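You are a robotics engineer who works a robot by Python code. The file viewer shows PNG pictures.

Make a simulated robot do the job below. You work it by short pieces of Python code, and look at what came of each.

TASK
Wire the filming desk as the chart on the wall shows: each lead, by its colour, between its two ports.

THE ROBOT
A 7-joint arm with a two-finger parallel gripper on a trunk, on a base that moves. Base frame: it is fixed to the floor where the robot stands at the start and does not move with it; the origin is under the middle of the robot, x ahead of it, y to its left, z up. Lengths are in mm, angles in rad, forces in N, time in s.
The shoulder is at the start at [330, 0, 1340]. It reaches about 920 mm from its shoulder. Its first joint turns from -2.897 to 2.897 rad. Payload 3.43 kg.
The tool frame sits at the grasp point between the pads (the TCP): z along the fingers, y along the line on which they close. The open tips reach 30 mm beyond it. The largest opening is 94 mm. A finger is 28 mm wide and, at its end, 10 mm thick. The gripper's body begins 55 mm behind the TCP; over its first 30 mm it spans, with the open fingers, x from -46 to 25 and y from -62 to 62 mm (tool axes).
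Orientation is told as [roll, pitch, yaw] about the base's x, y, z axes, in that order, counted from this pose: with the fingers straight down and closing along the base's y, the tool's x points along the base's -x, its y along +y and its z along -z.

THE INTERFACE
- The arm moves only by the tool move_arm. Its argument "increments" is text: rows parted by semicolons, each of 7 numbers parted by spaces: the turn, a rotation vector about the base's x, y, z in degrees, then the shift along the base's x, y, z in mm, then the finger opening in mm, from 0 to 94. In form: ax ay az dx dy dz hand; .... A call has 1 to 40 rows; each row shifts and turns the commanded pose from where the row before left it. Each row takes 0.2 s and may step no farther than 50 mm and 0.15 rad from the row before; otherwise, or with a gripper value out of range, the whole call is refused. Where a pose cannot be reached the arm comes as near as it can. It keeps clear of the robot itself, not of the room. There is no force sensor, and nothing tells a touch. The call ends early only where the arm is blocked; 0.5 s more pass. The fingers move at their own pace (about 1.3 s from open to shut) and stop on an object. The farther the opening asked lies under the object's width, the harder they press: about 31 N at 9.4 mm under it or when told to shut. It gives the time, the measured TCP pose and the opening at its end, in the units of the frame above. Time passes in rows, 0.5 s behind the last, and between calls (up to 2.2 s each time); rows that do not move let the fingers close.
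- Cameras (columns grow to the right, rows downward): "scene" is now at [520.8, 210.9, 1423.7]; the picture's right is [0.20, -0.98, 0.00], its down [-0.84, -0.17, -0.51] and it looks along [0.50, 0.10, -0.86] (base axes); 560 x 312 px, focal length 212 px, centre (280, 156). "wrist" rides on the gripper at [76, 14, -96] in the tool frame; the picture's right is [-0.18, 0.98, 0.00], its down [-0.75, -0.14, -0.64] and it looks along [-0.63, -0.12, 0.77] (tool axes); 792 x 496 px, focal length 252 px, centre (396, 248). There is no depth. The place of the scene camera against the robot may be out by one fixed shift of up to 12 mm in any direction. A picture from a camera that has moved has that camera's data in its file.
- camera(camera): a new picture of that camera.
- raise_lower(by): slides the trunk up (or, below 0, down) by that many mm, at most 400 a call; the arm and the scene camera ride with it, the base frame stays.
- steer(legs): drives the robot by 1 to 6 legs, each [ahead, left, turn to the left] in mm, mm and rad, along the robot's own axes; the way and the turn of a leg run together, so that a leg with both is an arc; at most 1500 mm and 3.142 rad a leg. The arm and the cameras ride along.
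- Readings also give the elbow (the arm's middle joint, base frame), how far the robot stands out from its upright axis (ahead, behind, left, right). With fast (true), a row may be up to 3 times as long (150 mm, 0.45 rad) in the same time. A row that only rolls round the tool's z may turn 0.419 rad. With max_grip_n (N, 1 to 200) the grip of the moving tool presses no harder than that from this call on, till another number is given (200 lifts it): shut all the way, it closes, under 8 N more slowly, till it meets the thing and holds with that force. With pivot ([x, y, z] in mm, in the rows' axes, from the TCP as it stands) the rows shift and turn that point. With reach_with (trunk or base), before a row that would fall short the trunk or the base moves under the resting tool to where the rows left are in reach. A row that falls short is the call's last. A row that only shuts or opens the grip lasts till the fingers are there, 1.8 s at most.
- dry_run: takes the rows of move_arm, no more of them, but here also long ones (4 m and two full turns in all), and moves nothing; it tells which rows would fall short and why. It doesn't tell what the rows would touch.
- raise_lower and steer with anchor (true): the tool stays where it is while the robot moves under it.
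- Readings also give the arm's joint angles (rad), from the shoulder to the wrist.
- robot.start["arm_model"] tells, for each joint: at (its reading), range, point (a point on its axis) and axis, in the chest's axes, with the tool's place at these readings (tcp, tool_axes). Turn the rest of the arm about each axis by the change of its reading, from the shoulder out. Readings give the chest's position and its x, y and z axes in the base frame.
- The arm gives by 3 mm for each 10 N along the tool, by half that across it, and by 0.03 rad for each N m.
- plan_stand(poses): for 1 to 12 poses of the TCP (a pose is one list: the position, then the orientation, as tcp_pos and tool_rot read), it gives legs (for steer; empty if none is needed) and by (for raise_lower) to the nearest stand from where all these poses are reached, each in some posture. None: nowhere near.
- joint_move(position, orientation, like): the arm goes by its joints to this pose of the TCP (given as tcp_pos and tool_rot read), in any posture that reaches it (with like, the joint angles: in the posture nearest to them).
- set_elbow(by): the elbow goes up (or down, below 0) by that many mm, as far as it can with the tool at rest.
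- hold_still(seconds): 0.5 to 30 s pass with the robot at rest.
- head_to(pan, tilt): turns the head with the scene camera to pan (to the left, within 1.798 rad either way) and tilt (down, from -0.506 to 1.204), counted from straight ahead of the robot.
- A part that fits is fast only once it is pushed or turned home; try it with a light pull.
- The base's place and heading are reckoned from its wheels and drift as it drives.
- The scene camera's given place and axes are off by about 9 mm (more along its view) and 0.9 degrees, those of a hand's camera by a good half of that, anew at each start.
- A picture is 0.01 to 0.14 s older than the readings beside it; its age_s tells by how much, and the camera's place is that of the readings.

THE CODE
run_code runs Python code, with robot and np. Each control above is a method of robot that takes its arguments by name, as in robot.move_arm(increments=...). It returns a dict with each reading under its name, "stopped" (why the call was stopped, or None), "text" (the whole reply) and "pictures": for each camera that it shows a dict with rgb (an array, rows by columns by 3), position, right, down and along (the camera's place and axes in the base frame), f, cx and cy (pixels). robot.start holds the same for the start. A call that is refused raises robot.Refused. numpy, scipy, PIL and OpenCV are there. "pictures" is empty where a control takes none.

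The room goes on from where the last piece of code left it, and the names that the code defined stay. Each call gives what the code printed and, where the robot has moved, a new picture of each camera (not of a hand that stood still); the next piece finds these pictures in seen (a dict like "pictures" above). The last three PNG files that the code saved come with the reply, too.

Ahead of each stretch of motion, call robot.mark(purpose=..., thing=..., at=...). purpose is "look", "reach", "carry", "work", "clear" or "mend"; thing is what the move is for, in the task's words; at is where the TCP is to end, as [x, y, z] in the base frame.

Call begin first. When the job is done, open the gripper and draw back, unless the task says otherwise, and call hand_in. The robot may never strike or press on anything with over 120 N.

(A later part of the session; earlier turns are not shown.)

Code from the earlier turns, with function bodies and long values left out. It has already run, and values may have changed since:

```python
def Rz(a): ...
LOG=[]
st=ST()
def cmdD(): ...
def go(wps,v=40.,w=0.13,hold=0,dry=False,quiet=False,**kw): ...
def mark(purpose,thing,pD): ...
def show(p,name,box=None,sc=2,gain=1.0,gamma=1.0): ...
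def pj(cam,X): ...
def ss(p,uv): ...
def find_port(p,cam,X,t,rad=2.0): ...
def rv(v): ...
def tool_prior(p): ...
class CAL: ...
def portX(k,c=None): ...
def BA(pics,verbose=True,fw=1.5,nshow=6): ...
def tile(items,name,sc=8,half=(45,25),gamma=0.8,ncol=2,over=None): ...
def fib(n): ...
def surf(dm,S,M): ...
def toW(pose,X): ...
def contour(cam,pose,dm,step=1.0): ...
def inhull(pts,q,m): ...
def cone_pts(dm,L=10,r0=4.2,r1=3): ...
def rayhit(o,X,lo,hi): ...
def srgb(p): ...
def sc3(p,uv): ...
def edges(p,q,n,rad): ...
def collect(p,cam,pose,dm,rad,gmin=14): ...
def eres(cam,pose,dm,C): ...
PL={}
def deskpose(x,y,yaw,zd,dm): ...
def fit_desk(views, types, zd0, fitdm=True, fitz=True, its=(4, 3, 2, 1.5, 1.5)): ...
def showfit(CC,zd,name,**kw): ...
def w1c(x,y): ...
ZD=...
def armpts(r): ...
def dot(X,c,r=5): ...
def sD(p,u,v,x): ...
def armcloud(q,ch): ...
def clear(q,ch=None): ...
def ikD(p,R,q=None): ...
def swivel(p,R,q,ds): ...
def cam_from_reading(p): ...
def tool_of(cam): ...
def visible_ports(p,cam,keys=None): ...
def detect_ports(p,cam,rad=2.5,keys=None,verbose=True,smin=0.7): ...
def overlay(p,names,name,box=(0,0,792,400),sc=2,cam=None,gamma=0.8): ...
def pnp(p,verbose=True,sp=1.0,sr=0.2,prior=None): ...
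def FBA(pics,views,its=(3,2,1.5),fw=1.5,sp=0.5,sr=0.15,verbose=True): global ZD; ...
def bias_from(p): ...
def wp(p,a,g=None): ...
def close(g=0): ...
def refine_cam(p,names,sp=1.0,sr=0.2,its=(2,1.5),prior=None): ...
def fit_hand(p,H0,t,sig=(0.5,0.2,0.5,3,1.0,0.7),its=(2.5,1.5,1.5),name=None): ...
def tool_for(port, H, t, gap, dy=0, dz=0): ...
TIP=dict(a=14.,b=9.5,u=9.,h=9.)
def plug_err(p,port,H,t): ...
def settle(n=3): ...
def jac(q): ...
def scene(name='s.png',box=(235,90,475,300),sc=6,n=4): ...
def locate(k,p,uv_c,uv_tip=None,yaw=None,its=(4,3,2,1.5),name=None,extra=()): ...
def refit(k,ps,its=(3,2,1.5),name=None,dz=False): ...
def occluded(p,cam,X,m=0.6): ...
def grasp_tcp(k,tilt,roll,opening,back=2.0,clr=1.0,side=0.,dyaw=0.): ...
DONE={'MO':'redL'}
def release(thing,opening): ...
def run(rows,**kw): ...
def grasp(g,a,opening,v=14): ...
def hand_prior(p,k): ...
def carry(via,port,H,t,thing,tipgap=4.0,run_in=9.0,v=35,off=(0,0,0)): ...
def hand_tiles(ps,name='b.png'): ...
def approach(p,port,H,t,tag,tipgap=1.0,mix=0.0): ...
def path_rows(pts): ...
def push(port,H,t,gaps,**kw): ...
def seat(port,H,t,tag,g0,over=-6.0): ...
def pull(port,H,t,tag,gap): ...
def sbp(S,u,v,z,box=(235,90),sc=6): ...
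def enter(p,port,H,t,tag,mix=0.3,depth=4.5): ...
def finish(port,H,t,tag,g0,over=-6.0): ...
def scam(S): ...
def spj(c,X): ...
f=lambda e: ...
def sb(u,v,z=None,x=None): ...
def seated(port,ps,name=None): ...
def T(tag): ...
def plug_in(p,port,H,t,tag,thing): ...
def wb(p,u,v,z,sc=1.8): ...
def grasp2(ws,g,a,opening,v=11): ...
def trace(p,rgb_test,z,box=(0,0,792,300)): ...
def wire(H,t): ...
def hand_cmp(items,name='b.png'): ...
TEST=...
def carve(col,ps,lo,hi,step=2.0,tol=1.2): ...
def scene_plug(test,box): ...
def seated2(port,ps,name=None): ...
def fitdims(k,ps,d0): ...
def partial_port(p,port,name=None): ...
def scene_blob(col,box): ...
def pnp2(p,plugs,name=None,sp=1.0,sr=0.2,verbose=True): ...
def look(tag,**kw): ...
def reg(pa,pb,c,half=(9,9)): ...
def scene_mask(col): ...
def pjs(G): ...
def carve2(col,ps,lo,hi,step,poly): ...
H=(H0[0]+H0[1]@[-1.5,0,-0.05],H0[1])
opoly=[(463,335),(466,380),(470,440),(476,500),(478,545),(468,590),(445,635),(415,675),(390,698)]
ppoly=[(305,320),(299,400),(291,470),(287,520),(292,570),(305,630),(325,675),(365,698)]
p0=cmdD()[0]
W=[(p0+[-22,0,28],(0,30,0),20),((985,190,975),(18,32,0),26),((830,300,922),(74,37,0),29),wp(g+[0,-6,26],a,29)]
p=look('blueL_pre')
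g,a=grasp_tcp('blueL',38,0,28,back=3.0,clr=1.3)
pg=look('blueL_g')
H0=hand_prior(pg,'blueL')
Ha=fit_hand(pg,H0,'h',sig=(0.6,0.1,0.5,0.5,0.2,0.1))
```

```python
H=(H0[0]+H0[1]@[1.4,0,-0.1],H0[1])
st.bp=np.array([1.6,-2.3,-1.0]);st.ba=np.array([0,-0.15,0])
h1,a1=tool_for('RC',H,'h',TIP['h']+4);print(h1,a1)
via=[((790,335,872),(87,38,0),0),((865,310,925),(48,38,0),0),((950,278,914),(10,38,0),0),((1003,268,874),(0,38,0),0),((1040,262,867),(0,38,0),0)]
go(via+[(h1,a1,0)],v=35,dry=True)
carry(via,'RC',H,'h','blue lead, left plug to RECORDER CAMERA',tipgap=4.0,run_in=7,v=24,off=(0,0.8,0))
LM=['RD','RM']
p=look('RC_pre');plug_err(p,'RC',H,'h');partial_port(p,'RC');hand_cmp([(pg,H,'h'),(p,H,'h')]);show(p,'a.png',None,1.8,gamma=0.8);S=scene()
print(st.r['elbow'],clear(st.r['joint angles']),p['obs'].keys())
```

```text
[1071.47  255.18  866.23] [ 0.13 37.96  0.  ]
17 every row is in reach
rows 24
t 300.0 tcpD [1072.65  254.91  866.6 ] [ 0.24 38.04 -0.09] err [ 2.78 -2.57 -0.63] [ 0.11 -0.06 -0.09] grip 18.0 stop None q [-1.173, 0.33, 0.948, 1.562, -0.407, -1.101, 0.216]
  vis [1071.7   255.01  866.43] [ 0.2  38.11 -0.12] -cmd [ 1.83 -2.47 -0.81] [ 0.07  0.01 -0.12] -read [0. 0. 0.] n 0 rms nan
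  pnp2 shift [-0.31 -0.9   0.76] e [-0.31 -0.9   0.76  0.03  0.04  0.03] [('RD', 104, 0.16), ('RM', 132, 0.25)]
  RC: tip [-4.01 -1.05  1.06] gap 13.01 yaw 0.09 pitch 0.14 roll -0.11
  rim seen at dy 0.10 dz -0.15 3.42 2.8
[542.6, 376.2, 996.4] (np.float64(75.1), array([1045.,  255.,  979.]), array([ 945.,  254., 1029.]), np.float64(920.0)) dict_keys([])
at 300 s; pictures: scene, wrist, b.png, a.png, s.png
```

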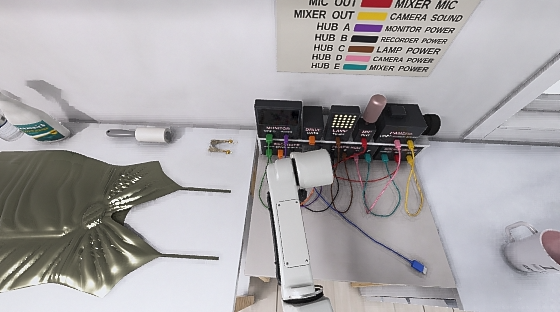

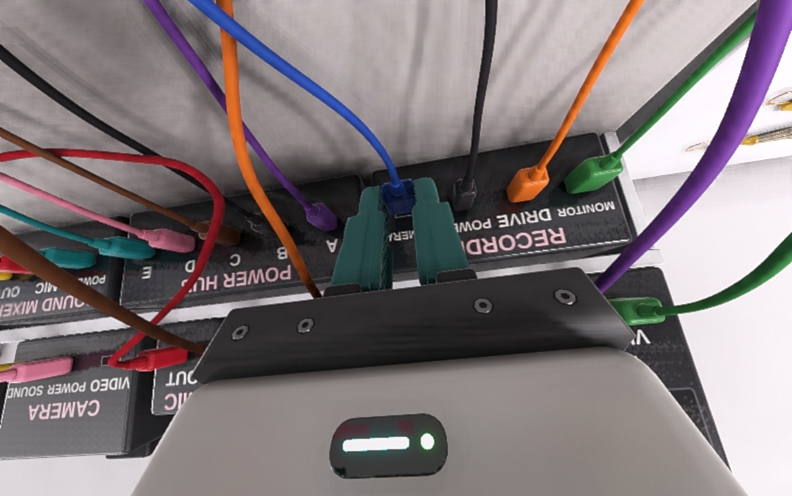

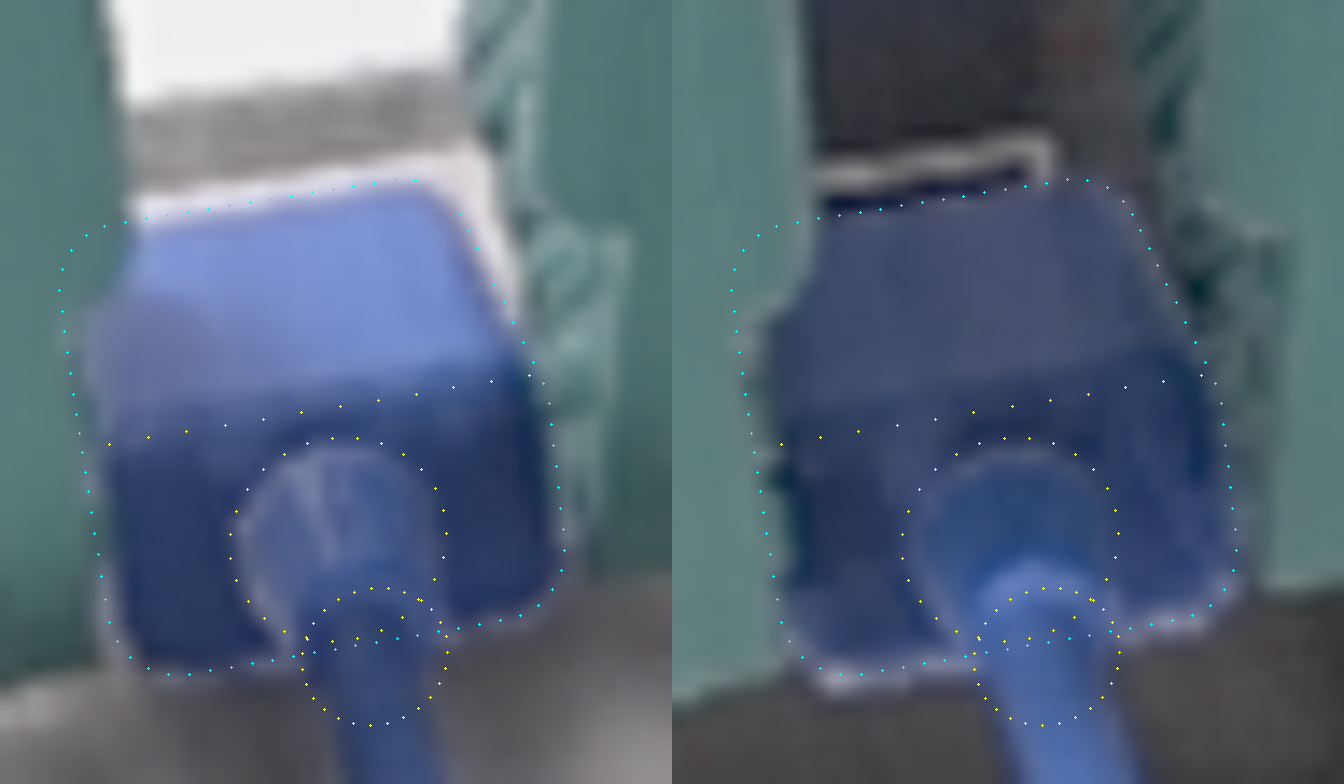

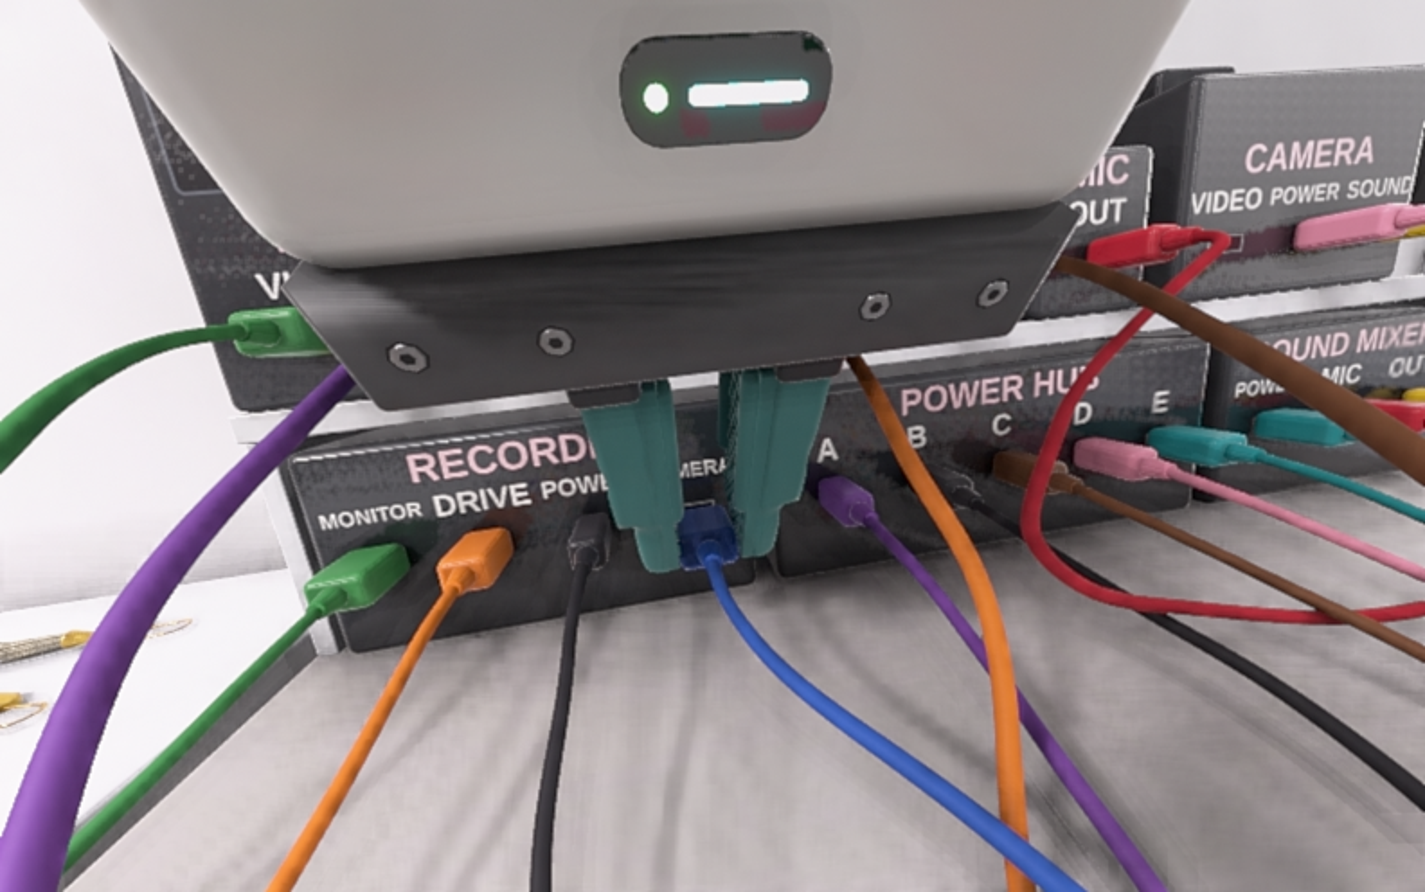

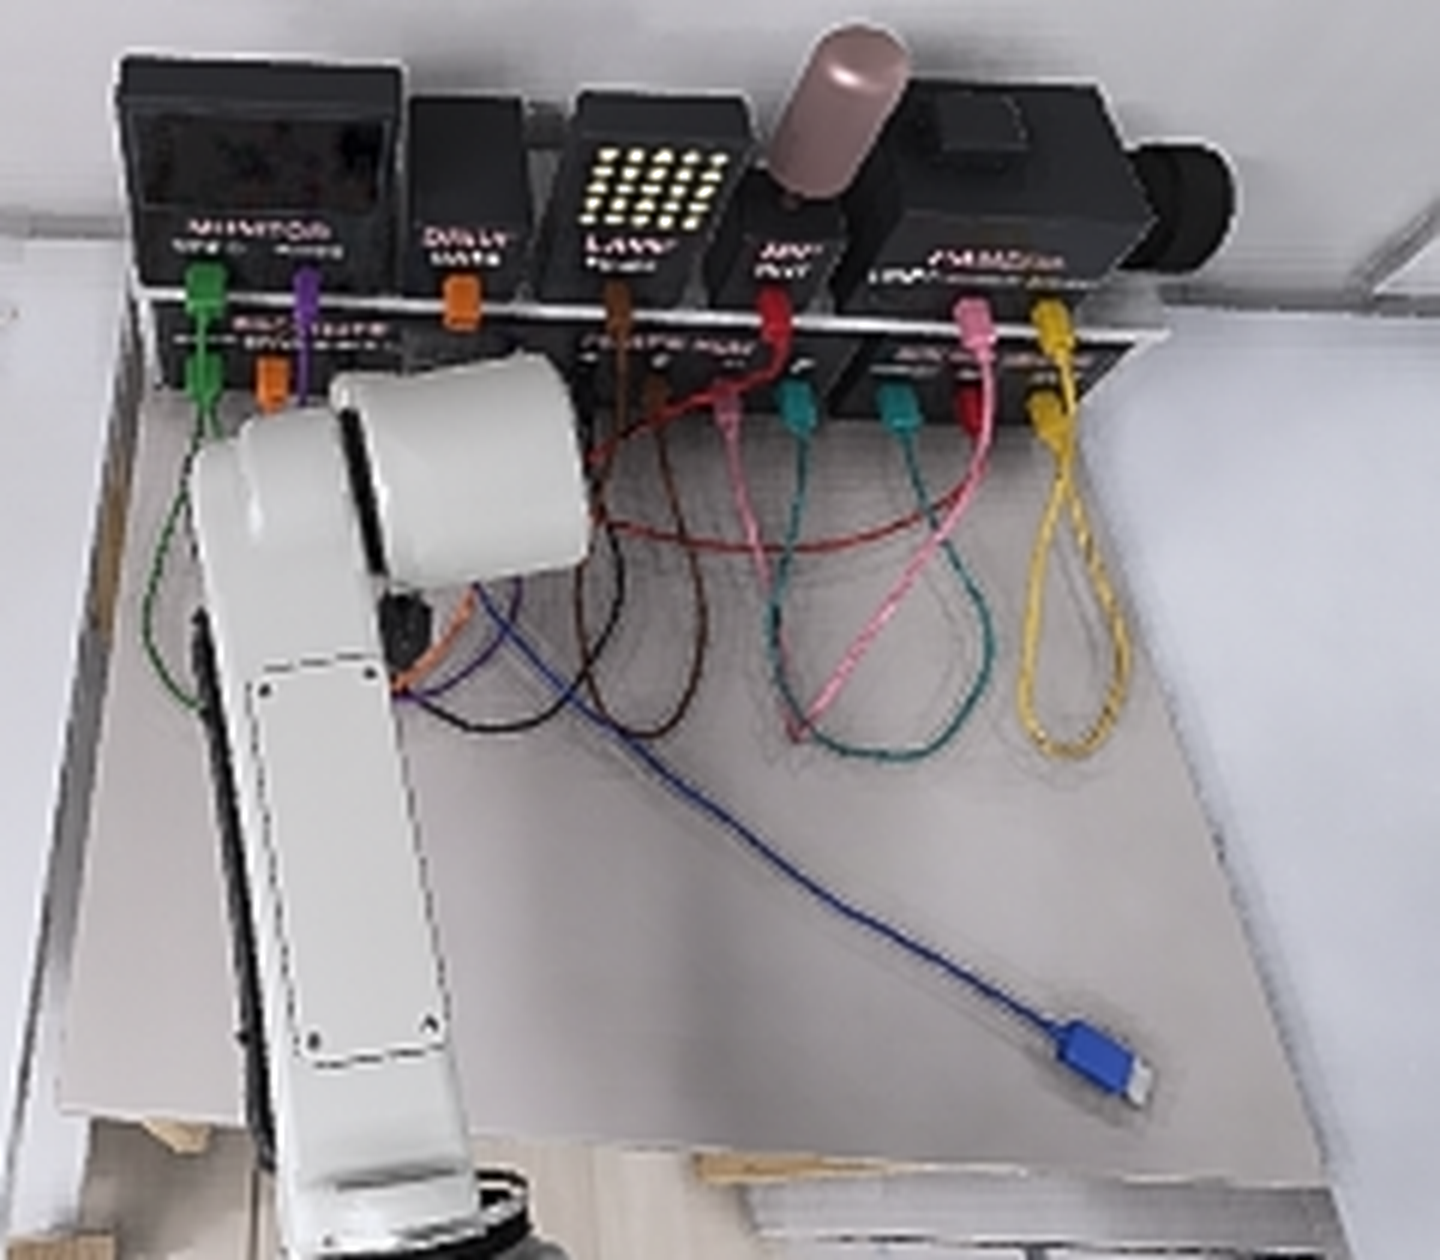

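```python
LM=['RD','RM','HA','HD'];pnp2(p,LM);partial_port(p,'RC')
plug_in(p,'RC',H,'h','RC','blue lead, left plug into RECORDER CAMERA')
show(LOG[-1],'a.png',None,1.8,gamma=0.8);S=scene()
```

```text
pnp2 shift [ 0.21  0.09 -0.03] e [-0.1  -0.81  0.73  0.01  0.05  0.03] [('RD', 104, 0.17), ('RM', 130, 0.25), ('HA', 77, 0.12), ('HD', 100, 0.16)]
  rim seen at dy 0.20 dz -0.10 3.45 2.76
  RC: tip [-3.81 -0.96  1.02] gap 12.81 yaw 0.09 pitch 0.13 roll -0.11
t 300.7 tcpD [1073.78  253.62  865.7 ] [ 0.12 38.04 -0.09] err [ 1.5  -4.5  -0.93] [ 0.08  0.06 -0.2 ] grip 18.0 stop None q [-1.162, 0.339, 0.944, 1.552, -0.408, -1.096, 0.211]
  vis [1074.13  254.03  865.78] [ 0.12 38.09 -0.12] -cmd [ 1.85 -4.09 -0.86] [ 0.08  0.11 -0.24] -read [0. 0. 0.] n 0 rms nan
  pnp2 shift [-0.17  0.23  0.54] e [-0.17  0.23  0.54  0.07  0.05  0.1 ] [('RD', 107, 0.18), ('RM', 132, 0.2), ('HA', 78, 0.12), ('HD', 102, 0.13)]
  RC: tip [-1.46 -0.93  0.16] gap 10.46 yaw 0.05 pitch 0.10 roll -0.08
  RC: tip [-1.46 -0.93  0.16] gap 10.46 yaw 0.05 pitch 0.10 roll -0.08
t 302.0 tcpD [1078.42  256.32  866.4 ] [ 0.24 37.87 -0.09] err [ 0.14 -2.47 -0.17] [ 0.23 -0.04 -0.26] grip 18.0 stop None q [-1.141, 0.356, 0.937, 1.532, -0.412, -1.091, 0.199]
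  vis [1078.19  256.17  866.47] [ 0.22 37.94 -0.05] -cmd [-0.1  -2.61 -0.1 ] [ 0.21  0.03 -0.22] -read [0. 0. 0.] n 0 rms nan
  pnp2 shift [ 0.31 -0.87 -0.35] e [ 0.31 -0.87 -0.35  0.05  0.07  0.02] [('RD', 111, 0.19), ('RM', 139, 0.23), ('HA', 80, 0.15), ('HD', 108, 0.25)]
  RC: tip [ 3.    0.17 -0.16] gap 6.00 yaw 0.10 pitch -0.06 roll -0.03
t 303.3 tcpD [1084.64  256.08  865.8 ] [ 0.08 37.3   0.  ] err [-4.15 -2.73 -0.77] [ 0.07 -0.61 -0.17] grip 18.0 stop None q [-1.11, 0.386, 0.929, 1.503, -0.421, -1.093, 0.18]
  vis [1084.49  255.64  866.21] [ 0.05 37.3  -0.07] -cmd [-4.3  -3.17 -0.37] [ 0.04 -0.61 -0.24] -read [0. 0. 0.] n 0 rms nan
  pnp2 shift [ 0.59 -0.46  0.35] e [ 0.59 -0.46  0.35  0.02  0.06  0.12] [('RD', 118, 0.16), ('RM', 144, 0.24), ('HA', 70, 0.12), ('HD', 86, 0.15)]
  RC: tip [ 9.26 -0.07 -0.19] gap -0.26 yaw -0.01 pitch -0.69 roll -0.06
t 304.0 tcpD [1085.05  256.08  865.4 ] [ 0.08 38.39  0.  ] err [ 3.7  -2.71 -1.17] [ 0.07  0.48 -0.17] grip 18.0 stop None q [-1.124, 0.367, 0.93, 1.513, -0.417, -1.072, 0.195]
  vis [1084.51  255.96  865.72] [ 0.09 38.38 -0.03] -cmd [ 3.16 -2.83 -0.85] [ 0.08  0.48 -0.2 ] -read [0. 0. 0.] n 0 rms nan
  pnp2 shift [ 0.   -0.84  0.1 ] e [ 0.   -0.84  0.1   0.04  0.07  0.07] [('RD', 116, 0.16), ('RM', 147, 0.23), ('HA', 75, 0.11), ('HD', 93, 0.16)]
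  RC: tip [ 9.24 -0.09 -0.12] gap -0.24 yaw 0.00 pitch 0.39 roll -0.00
at 304 s; pictures: scene, wrist, b.png, a.png, s.png
```

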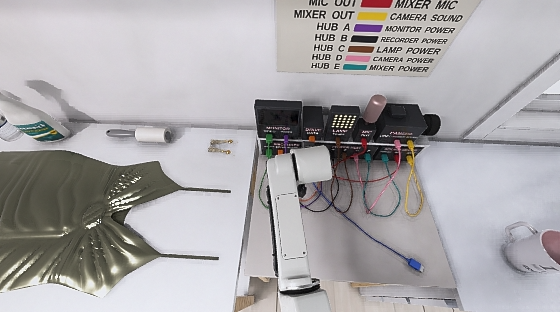

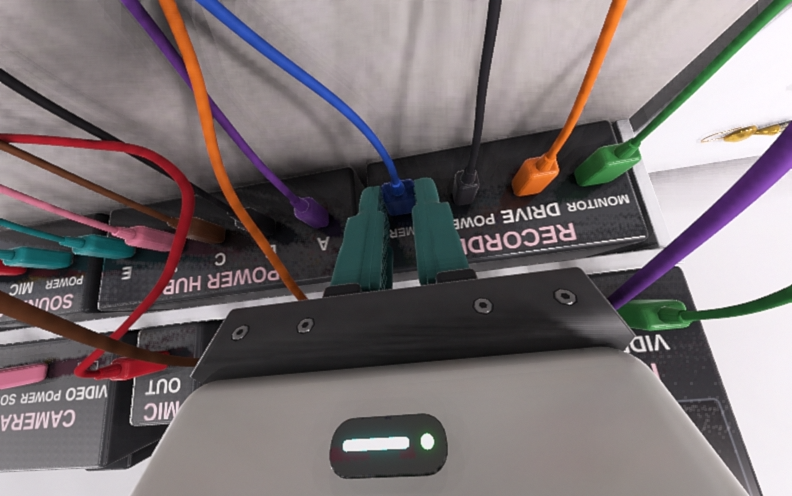

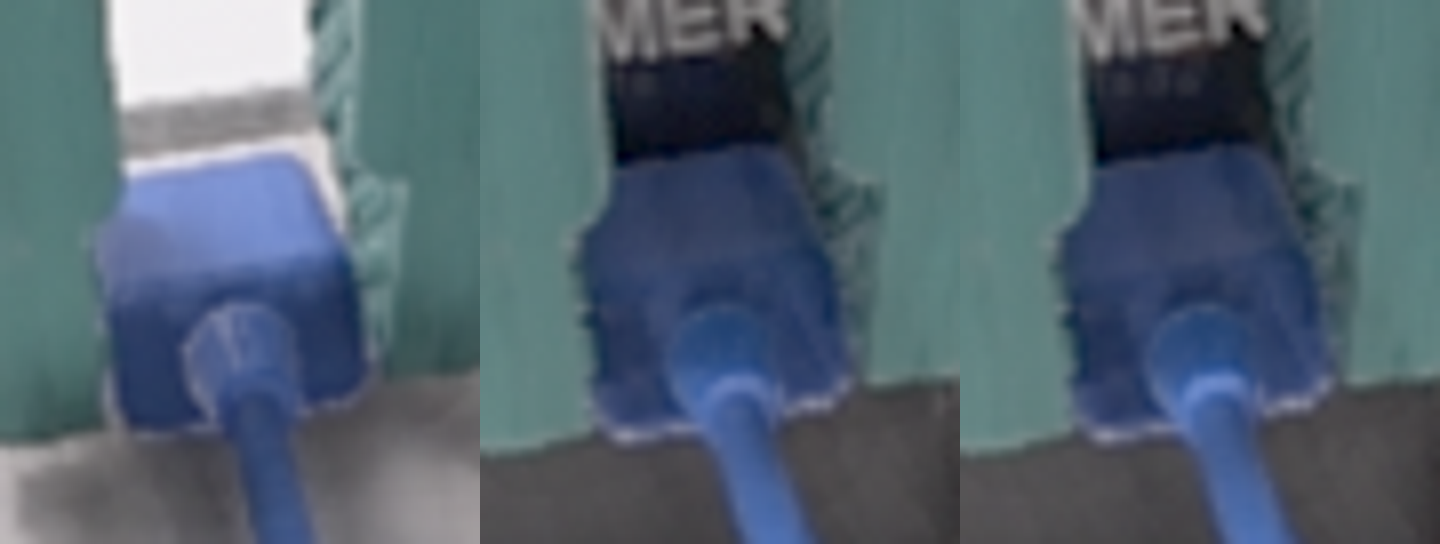

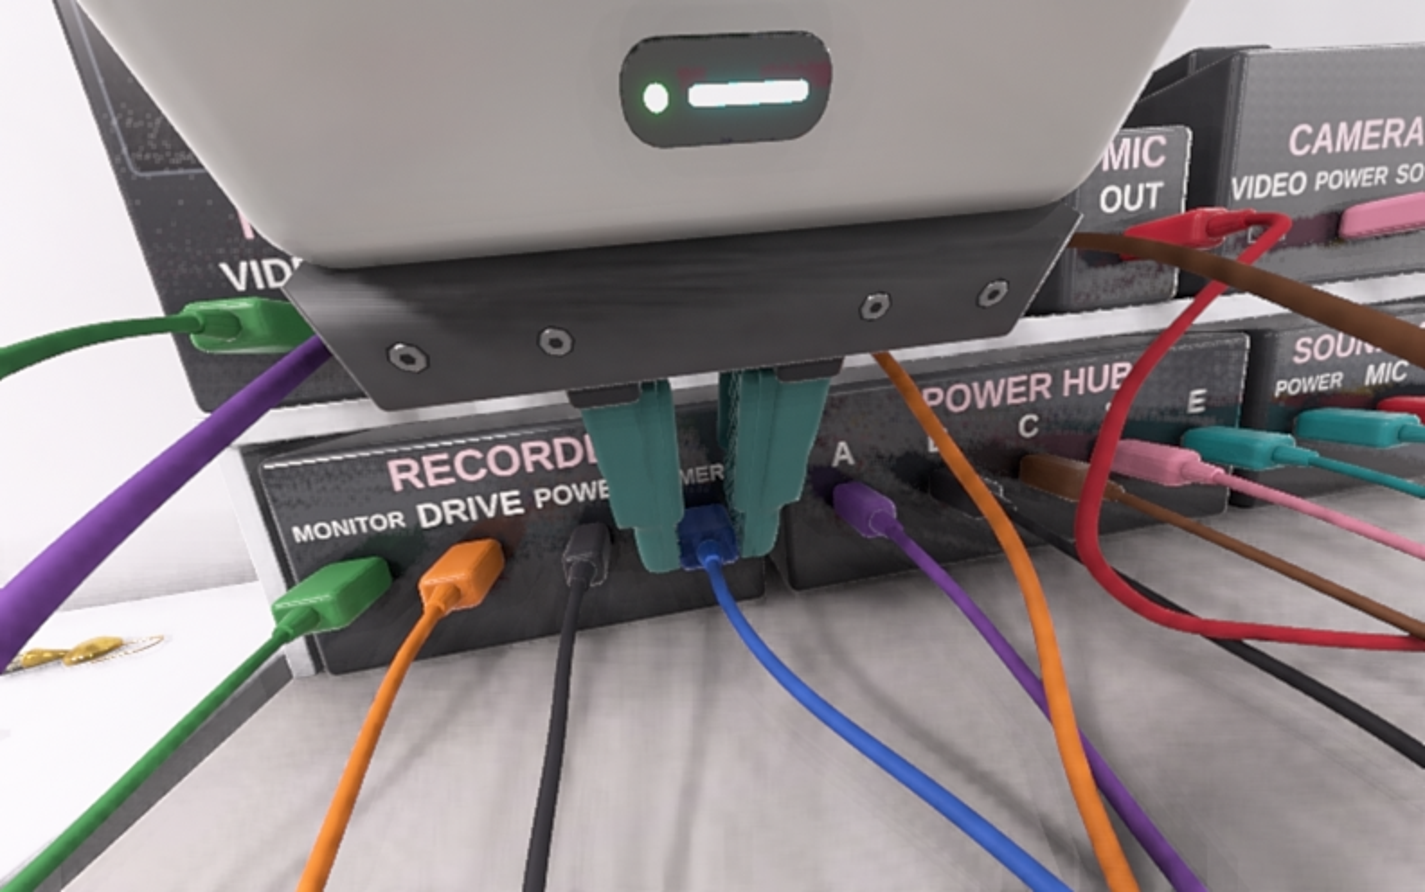

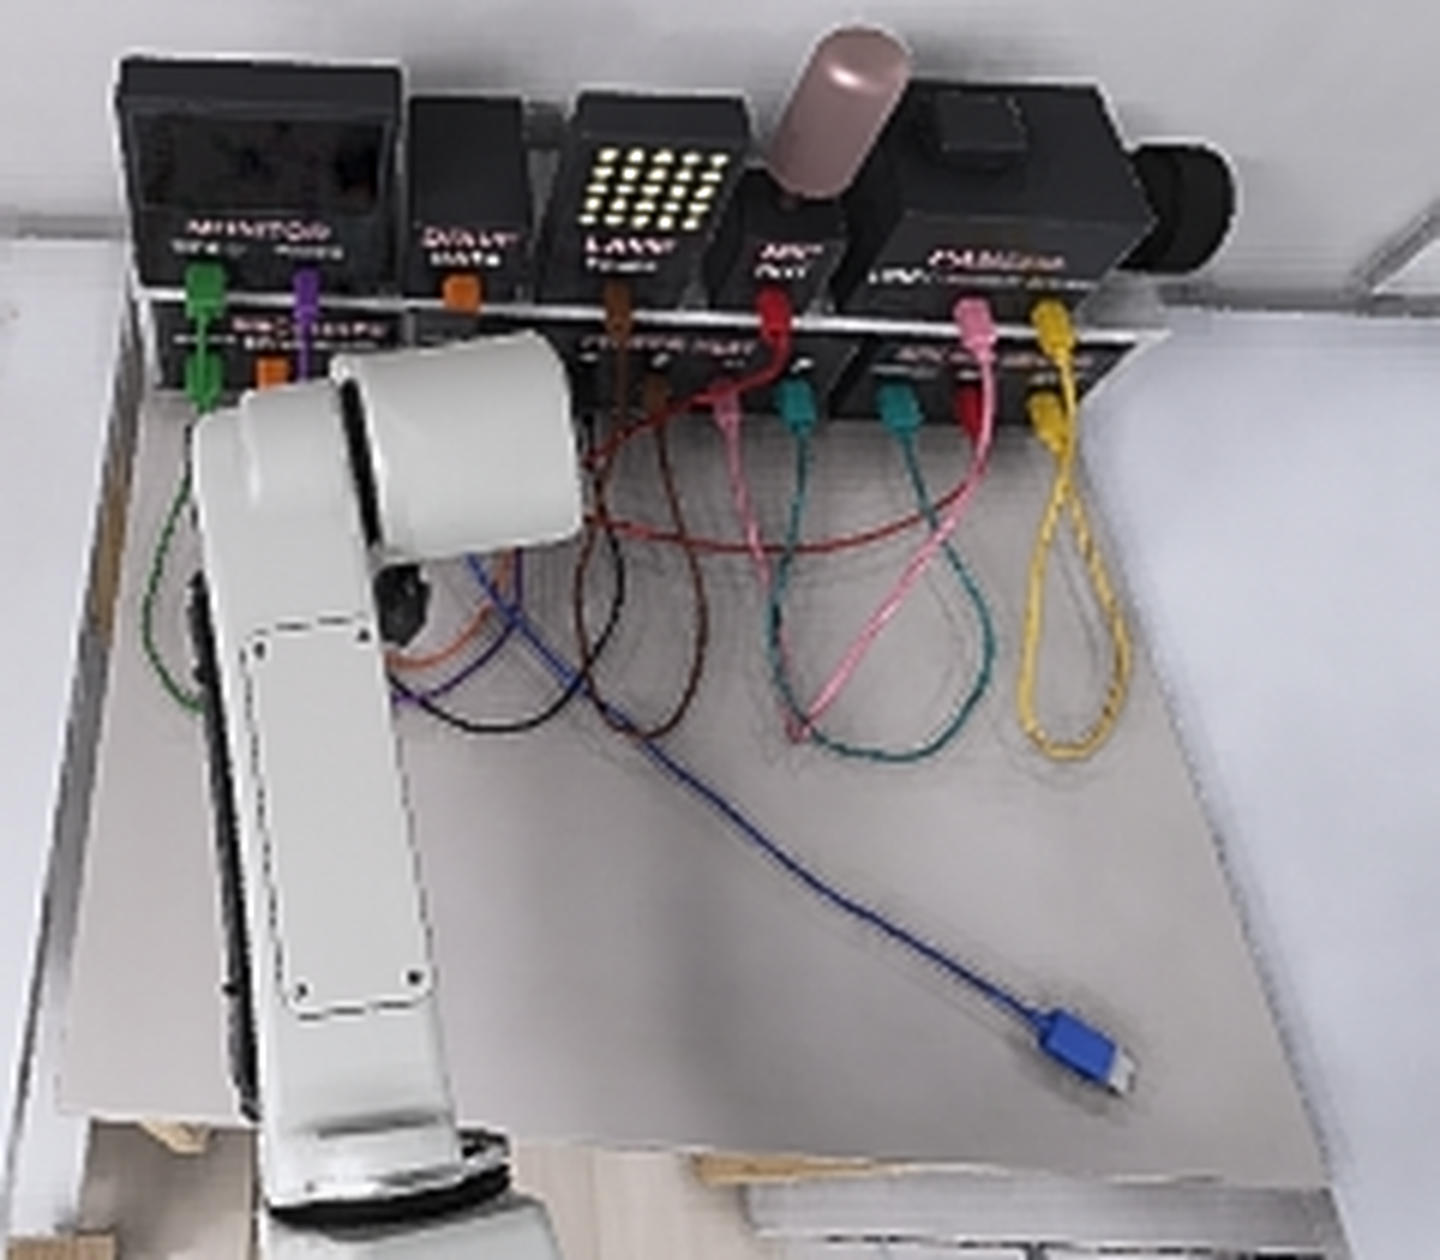

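```python
DONE['RC']=dict(H=H);LM=[]
TEST['blue']=lambda r,g,b:(b>r*2.0)&(b>g*1.5)&(b>90)
c=scene_blob('blue',(1000,980,1160,1120));t_=sb(1124,1075,z=ZD+6);e_=sb(1030,1016,z=ZD+6);yw=np.degrees(np.arctan2(*(t_-e_)[1::-1]));print(c,t_,e_,yw)
PL['blueR']=np.array([c[0]+0.5,c[1],yw])
st.bp=np.array([1.3,-2.5,-0.8]);st.ba=np.array([0,-0.1,0])
g,a=grasp_tcp('blueR',30,0,30,back=3.0,clr=1.3);print(g,a)
p0=cmdD()[0];ax=Rz(np.radians(a[0]))[:,0]
W=[(p0+[-28,3,30],(0,38,0),27),((985,235,955),(-18,35,0),30),((850,60,930),(-92,31,0),30),wp(g-ax*6+[0,0,26],a,30)]
go(W+[wp(g,a,30)],v=42,dry=True)
```

```text
73 1077.0 1046.013698630137
[801.18 -32.84 805.55] [790.95 -49.66 805.55] [812.06 -15.76 805.55] -121.91881292787697
[810.74 -18.31 833.83] [-121.92   30.      0.  ]
22 every row is in reach
at 304 s; pictures: scene, wrist
```

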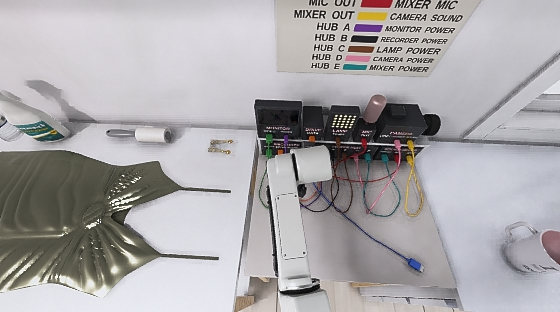

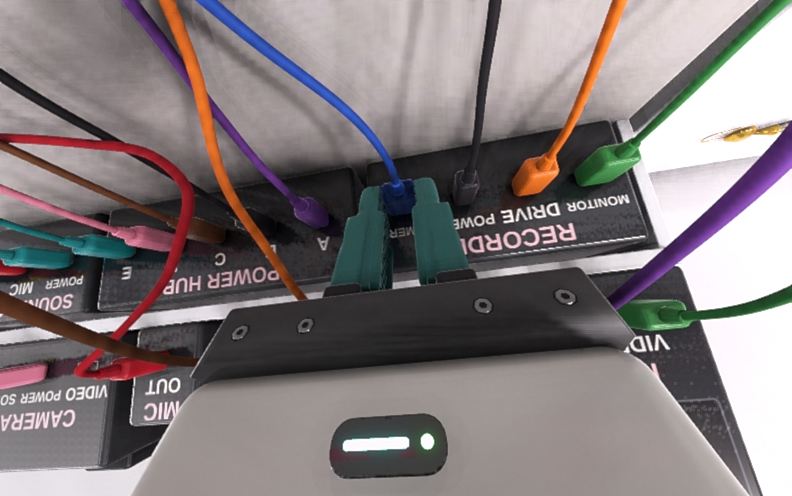

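```python
release('blue lead, left plug',27)
mark('reach','blue lead, right plug',g)
go(W,v=42,hold=1)
p=look('blueR_pre');refit('blueR',[p],its=(4,3,2,1.5,1.5),name='b.png');show(p,'a.png',None,1.8,gamma=0.8);S=scene()
print(st.r['elbow'],clear(st.r['joint angles']))
```

```text
t 304.8 tcpD [1082.49  254.84  864.4 ] [ 0.02 37.87  0.  ] err [ 1.15 -3.95 -2.17] [ 0.01 -0.04 -0.17] grip 26.8 stop None q [-1.126, 0.365, 0.932, 1.515, -0.415, -1.08, 0.195]
t 310.1 tcpD [813.55 -13.29 862.1 ] [-122.02   29.91    0.2 ] err [ 0.93 -2.57  1.47] [-0.1  -0.19  0.2 ] grip 29.9 stop None q [-1.208, 0.654, 1.857, 1.777, -1.14, -1.487, 1.438]
  vis [812.94 -13.63 861.47] [-121.99   29.94    0.13] -cmd [ 0.33 -2.91  0.84] [-0.07 -0.16  0.13] -read [0. 0. 0.] n 0 rms nan
   blueR [ 801.9   -32.06 -123.63   -0.  ] [(108, 0.2)]
[551.7, 454.1, 1038.7] (np.float64(159.8), array([ 960.,  122., 1001.]), array([ 866.,   73., 1039.]), np.float64(929.0))
at 310 s; pictures: scene, wrist, b.png, a.png, s.png
```

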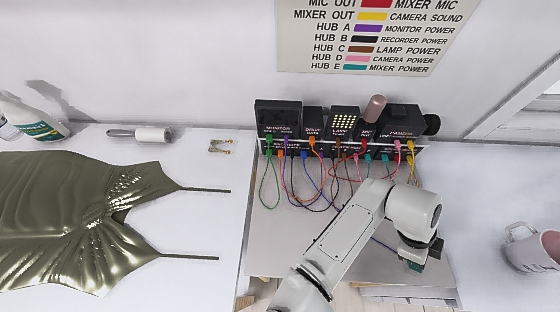

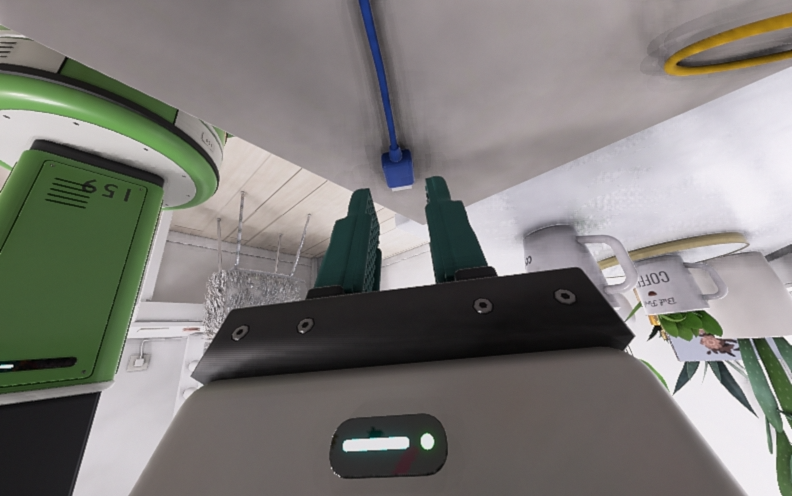

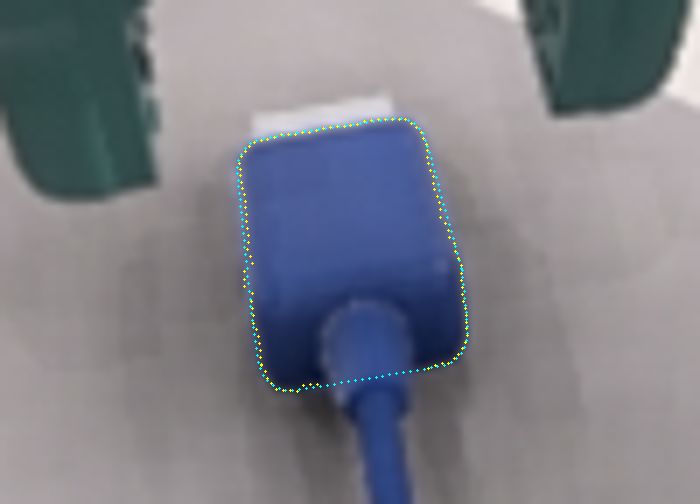

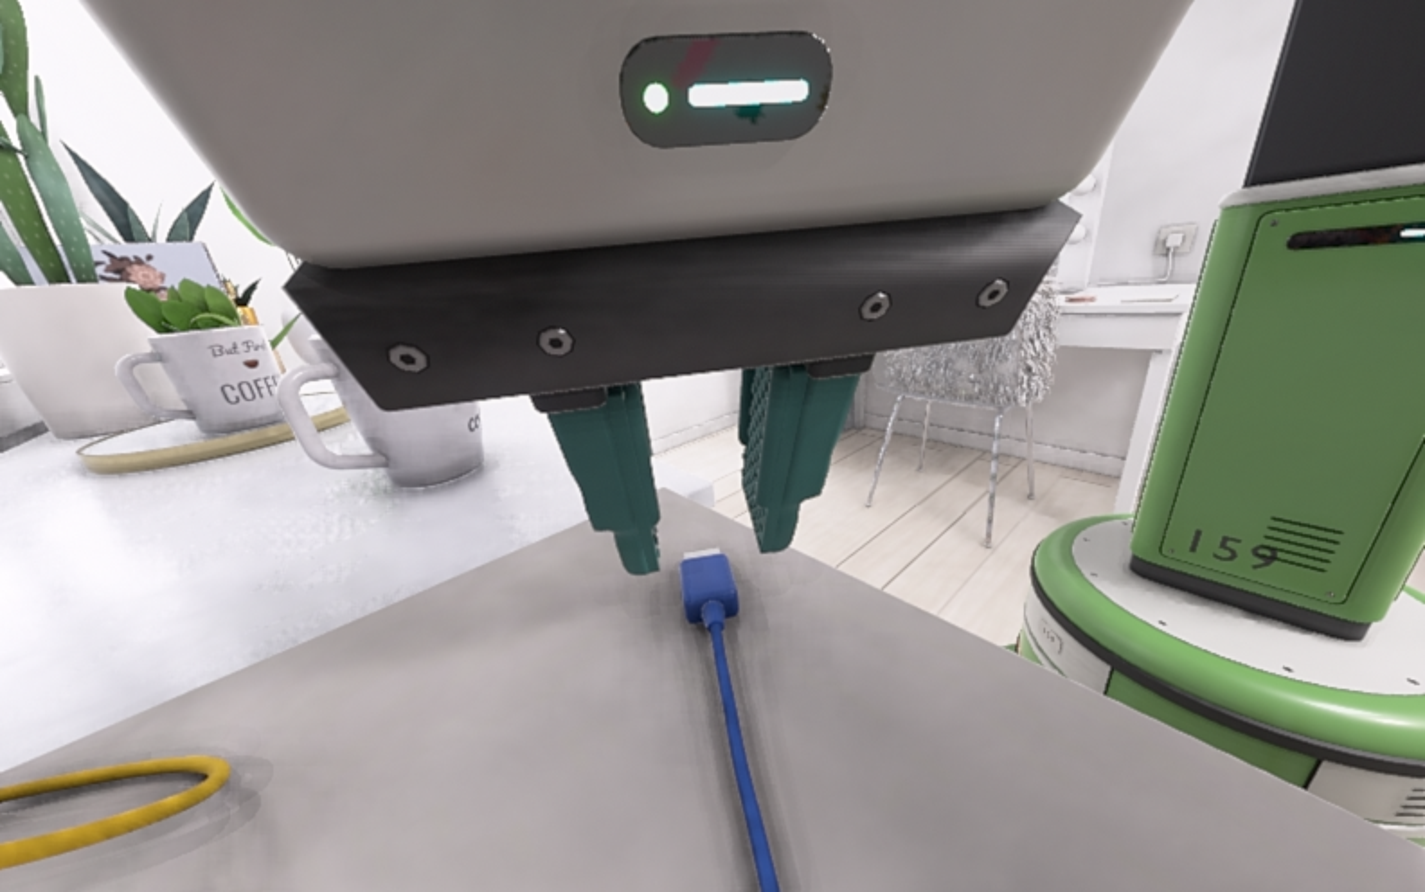

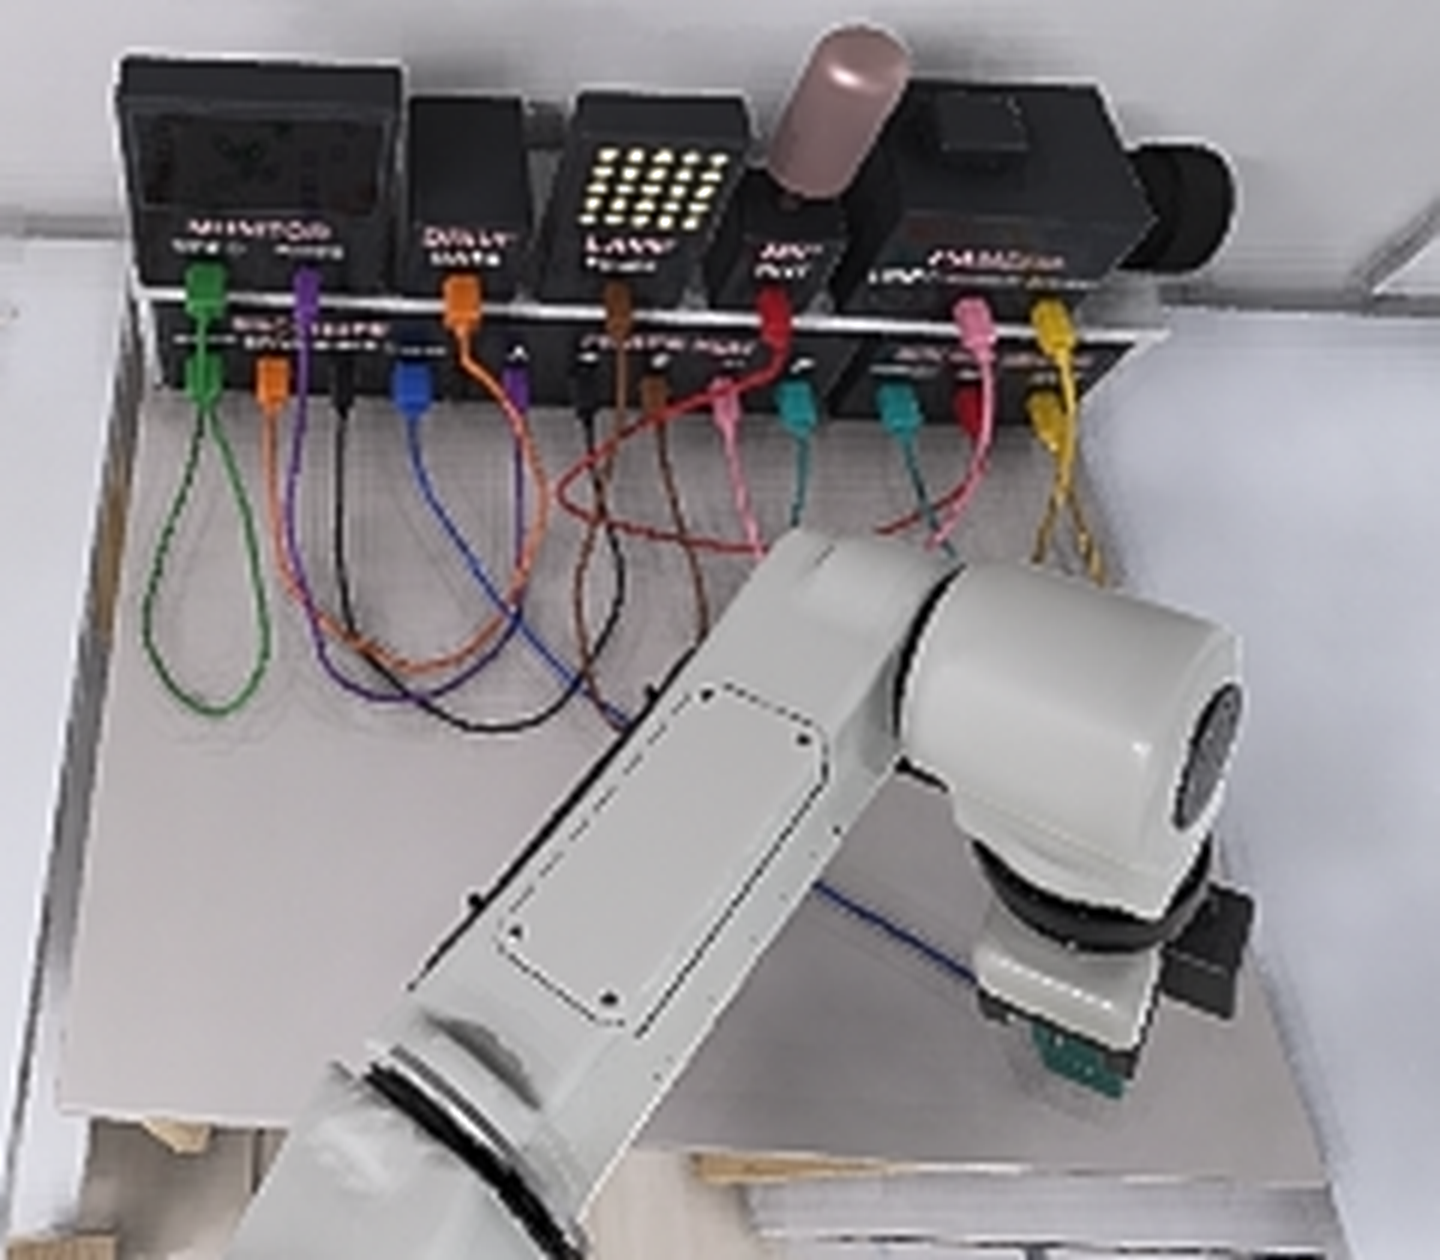

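```python
st.bp=np.array([0.9,-2.5,-0.2]);st.ba=np.array([-0.05,-0.15,0.05])
g,a=grasp_tcp('blueR',30,0,28,back=3.0,clr=1.3);print(g,a)
mark('reach','blue lead, right plug',g)
grasp(g,a,28)
pg=look('blueR_g')
H0=hand_prior(pg,'blueR');Ha=fit_hand(pg,H0,'h',sig=(0.6,0.1,0.5,0.5,0.2,0.1))
hand_cmp([(pg,H0,'h'),(pg,Ha,'h')]);print(st.r['elbow'],clear(st.r['joint angles']))
Hx=DONE['MV']['H'];cc=pj((CAL.tm,CAL.Rm),Hx[0]-Hx[1][:,0]*13);print(reg(T('greenR_g'),pg,cc),Hx[1].T@(np.array([14,0,30])-Hx[0]))
```

```text
[811.39 -17.8  833.83] [-123.63   30.      0.  ]
t 311.7 tcpD [811.83 -17.92 834.6 ] [-123.65   30.14    0.05] err [ 1.34 -2.62  0.57] [-0.07 -0.01  0.1 ] grip 17.6 stop None q [-1.194, 0.635, 1.88, 1.703, -1.127, -1.447, 1.503]
  vis [810.87 -18.34 835.1 ] [-123.64   30.09    0.03] -cmd [ 0.38 -3.05  1.07] [-0.06 -0.06  0.08] -read [0. 0. 0.] n 0 rms nan
  off-centre before closing 0.12 yaw diff -0.0
  finger front corner behind body front 2.2, low corner [-13.46   0.    -3.43]
in hand: d [ 0.38 -0.23  0.25  0.12  0.12 -0.02] sd [0.47 0.13 0.26 0.46 0.21 0.1 ] n 48 rms 0.33
[553.6, 446.2, 1034.0] (np.float64(161.0), array([959., 119., 971.]), array([ 867.,   68., 1013.]), np.float64(902.0))
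[ 0.91 -0.4  -2.9 ] [-14.69   0.    -5.15]
at 312 s; pictures: scene, wrist, b.png
```

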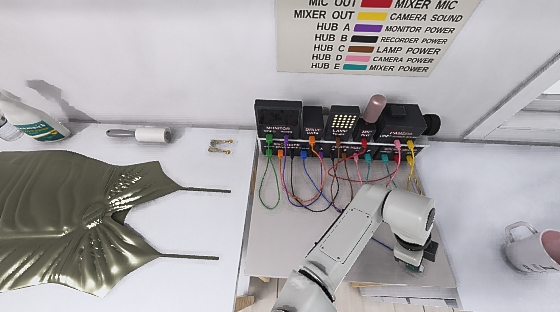

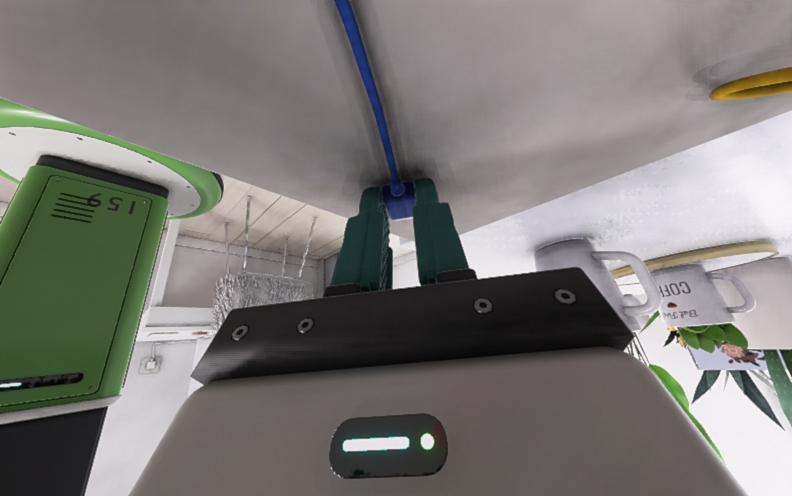

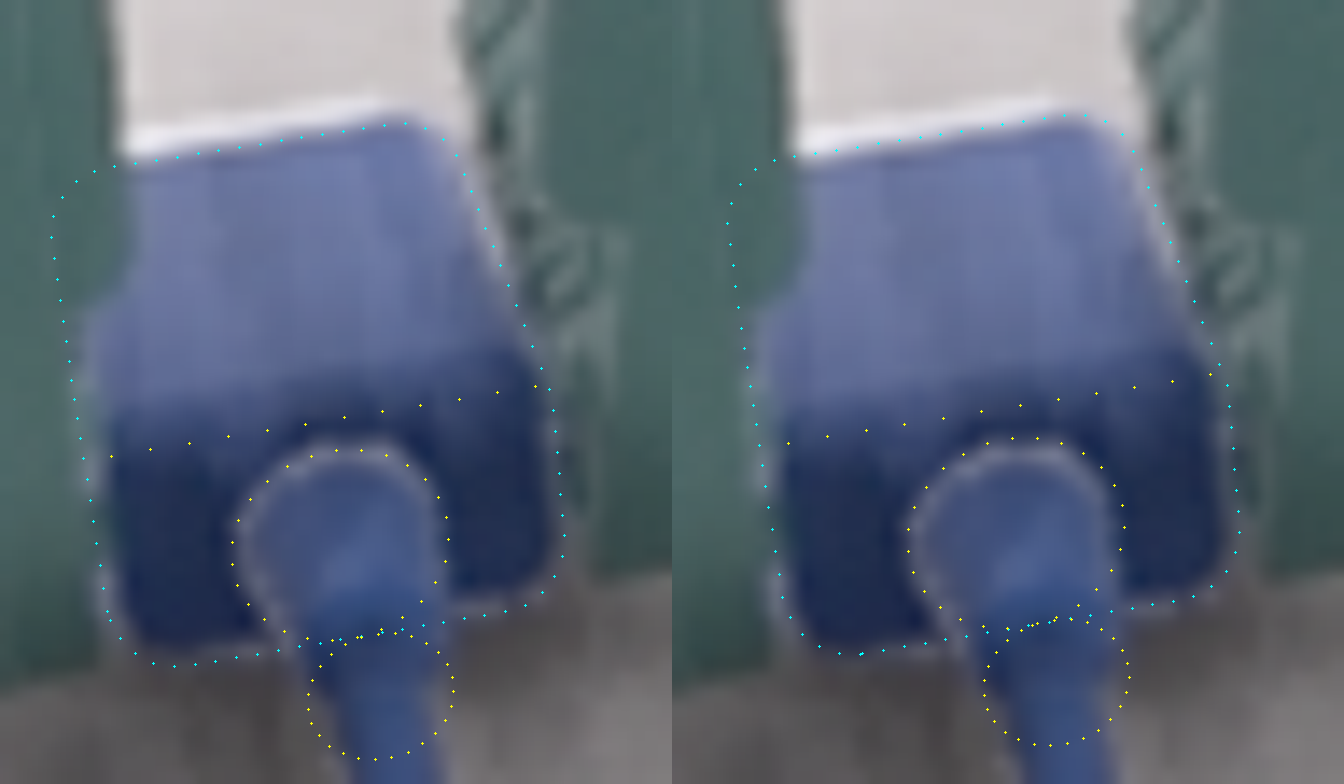

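```python
H=(H0[0]+H0[1]@[0.25,0,0.4],H0[1])
st.bp=np.array([1.3,-2.8,-0.6]);st.ba=np.array([0,-0.15,0])
h1,a1=tool_for('CV',H,'h',TIP['h']+4);print(h1,a1)
via=[((822,-8,872),(-118,30,0),0),((880,12,935),(-75,30,0),0),((965,24,962),(-22,30,0),0),((1030,26,952),(-1,30,0),0)]
go(via+[(h1,a1,0)],v=35,dry=True)
carry(via,'CV',H,'h','blue lead, right plug to CAMERA VIDEO',tipgap=4.0,run_in=7,v=28)
LM=['MO','XP','XO','LP']
p=look('CV_pre');plug_err(p,'CV',H,'h');partial_port(p,'CV');hand_cmp([(pg,H,'h'),(p,H,'h')]);show(p,'a.png',None,1.8,gamma=0.8);S=scene()
print(st.r['elbow'],clear(st.r['joint angles']),p['obs'].keys())
```

```text
[1076.33   26.08  945.63] [ 0.13 30.09  0.  ]
20 every row is in reach
rows 25
t 317.0 tcpD [1075.86   24.26  945.4 ] [-0.18 30.25 -0.25] err [ 0.84 -4.63 -0.83] [-0.31  0.02 -0.25] grip 17.9 stop None q [-0.623, 0.527, 0.977, 1.731, -0.237, -1.525, -0.45]
  vis [1075.49   23.97  945.84] [-0.18 30.22 -0.25] -cmd [ 0.46 -4.91 -0.39] [-0.31 -0.01 -0.25] -read [0. 0. 0.] n 0 rms nan
  pnp2 shift [0.58 0.07 0.15] e [ 0.58  0.07  0.15  0.05 -0.04  0.04] [('MO', 87, 0.2), ('XP', 95, 0.24), ('XO', 84, 0.29), ('LP', 109, 0.23)]
  CV: tip [-4.18 -2.34  0.47] gap 13.18 yaw -0.29 pitch 0.16 roll -0.22
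  rim seen at dy 0.20 dz -0.35 2.86 3.05
[645.5, 378.8, 1031.1] (np.float64(54.8), array([1065.,   26., 1061.]), array([ 974.,   26., 1123.]), np.float64(1012.0)) dict_keys([])
at 317 s; pictures: scene, wrist, b.png, a.png, s.png
```

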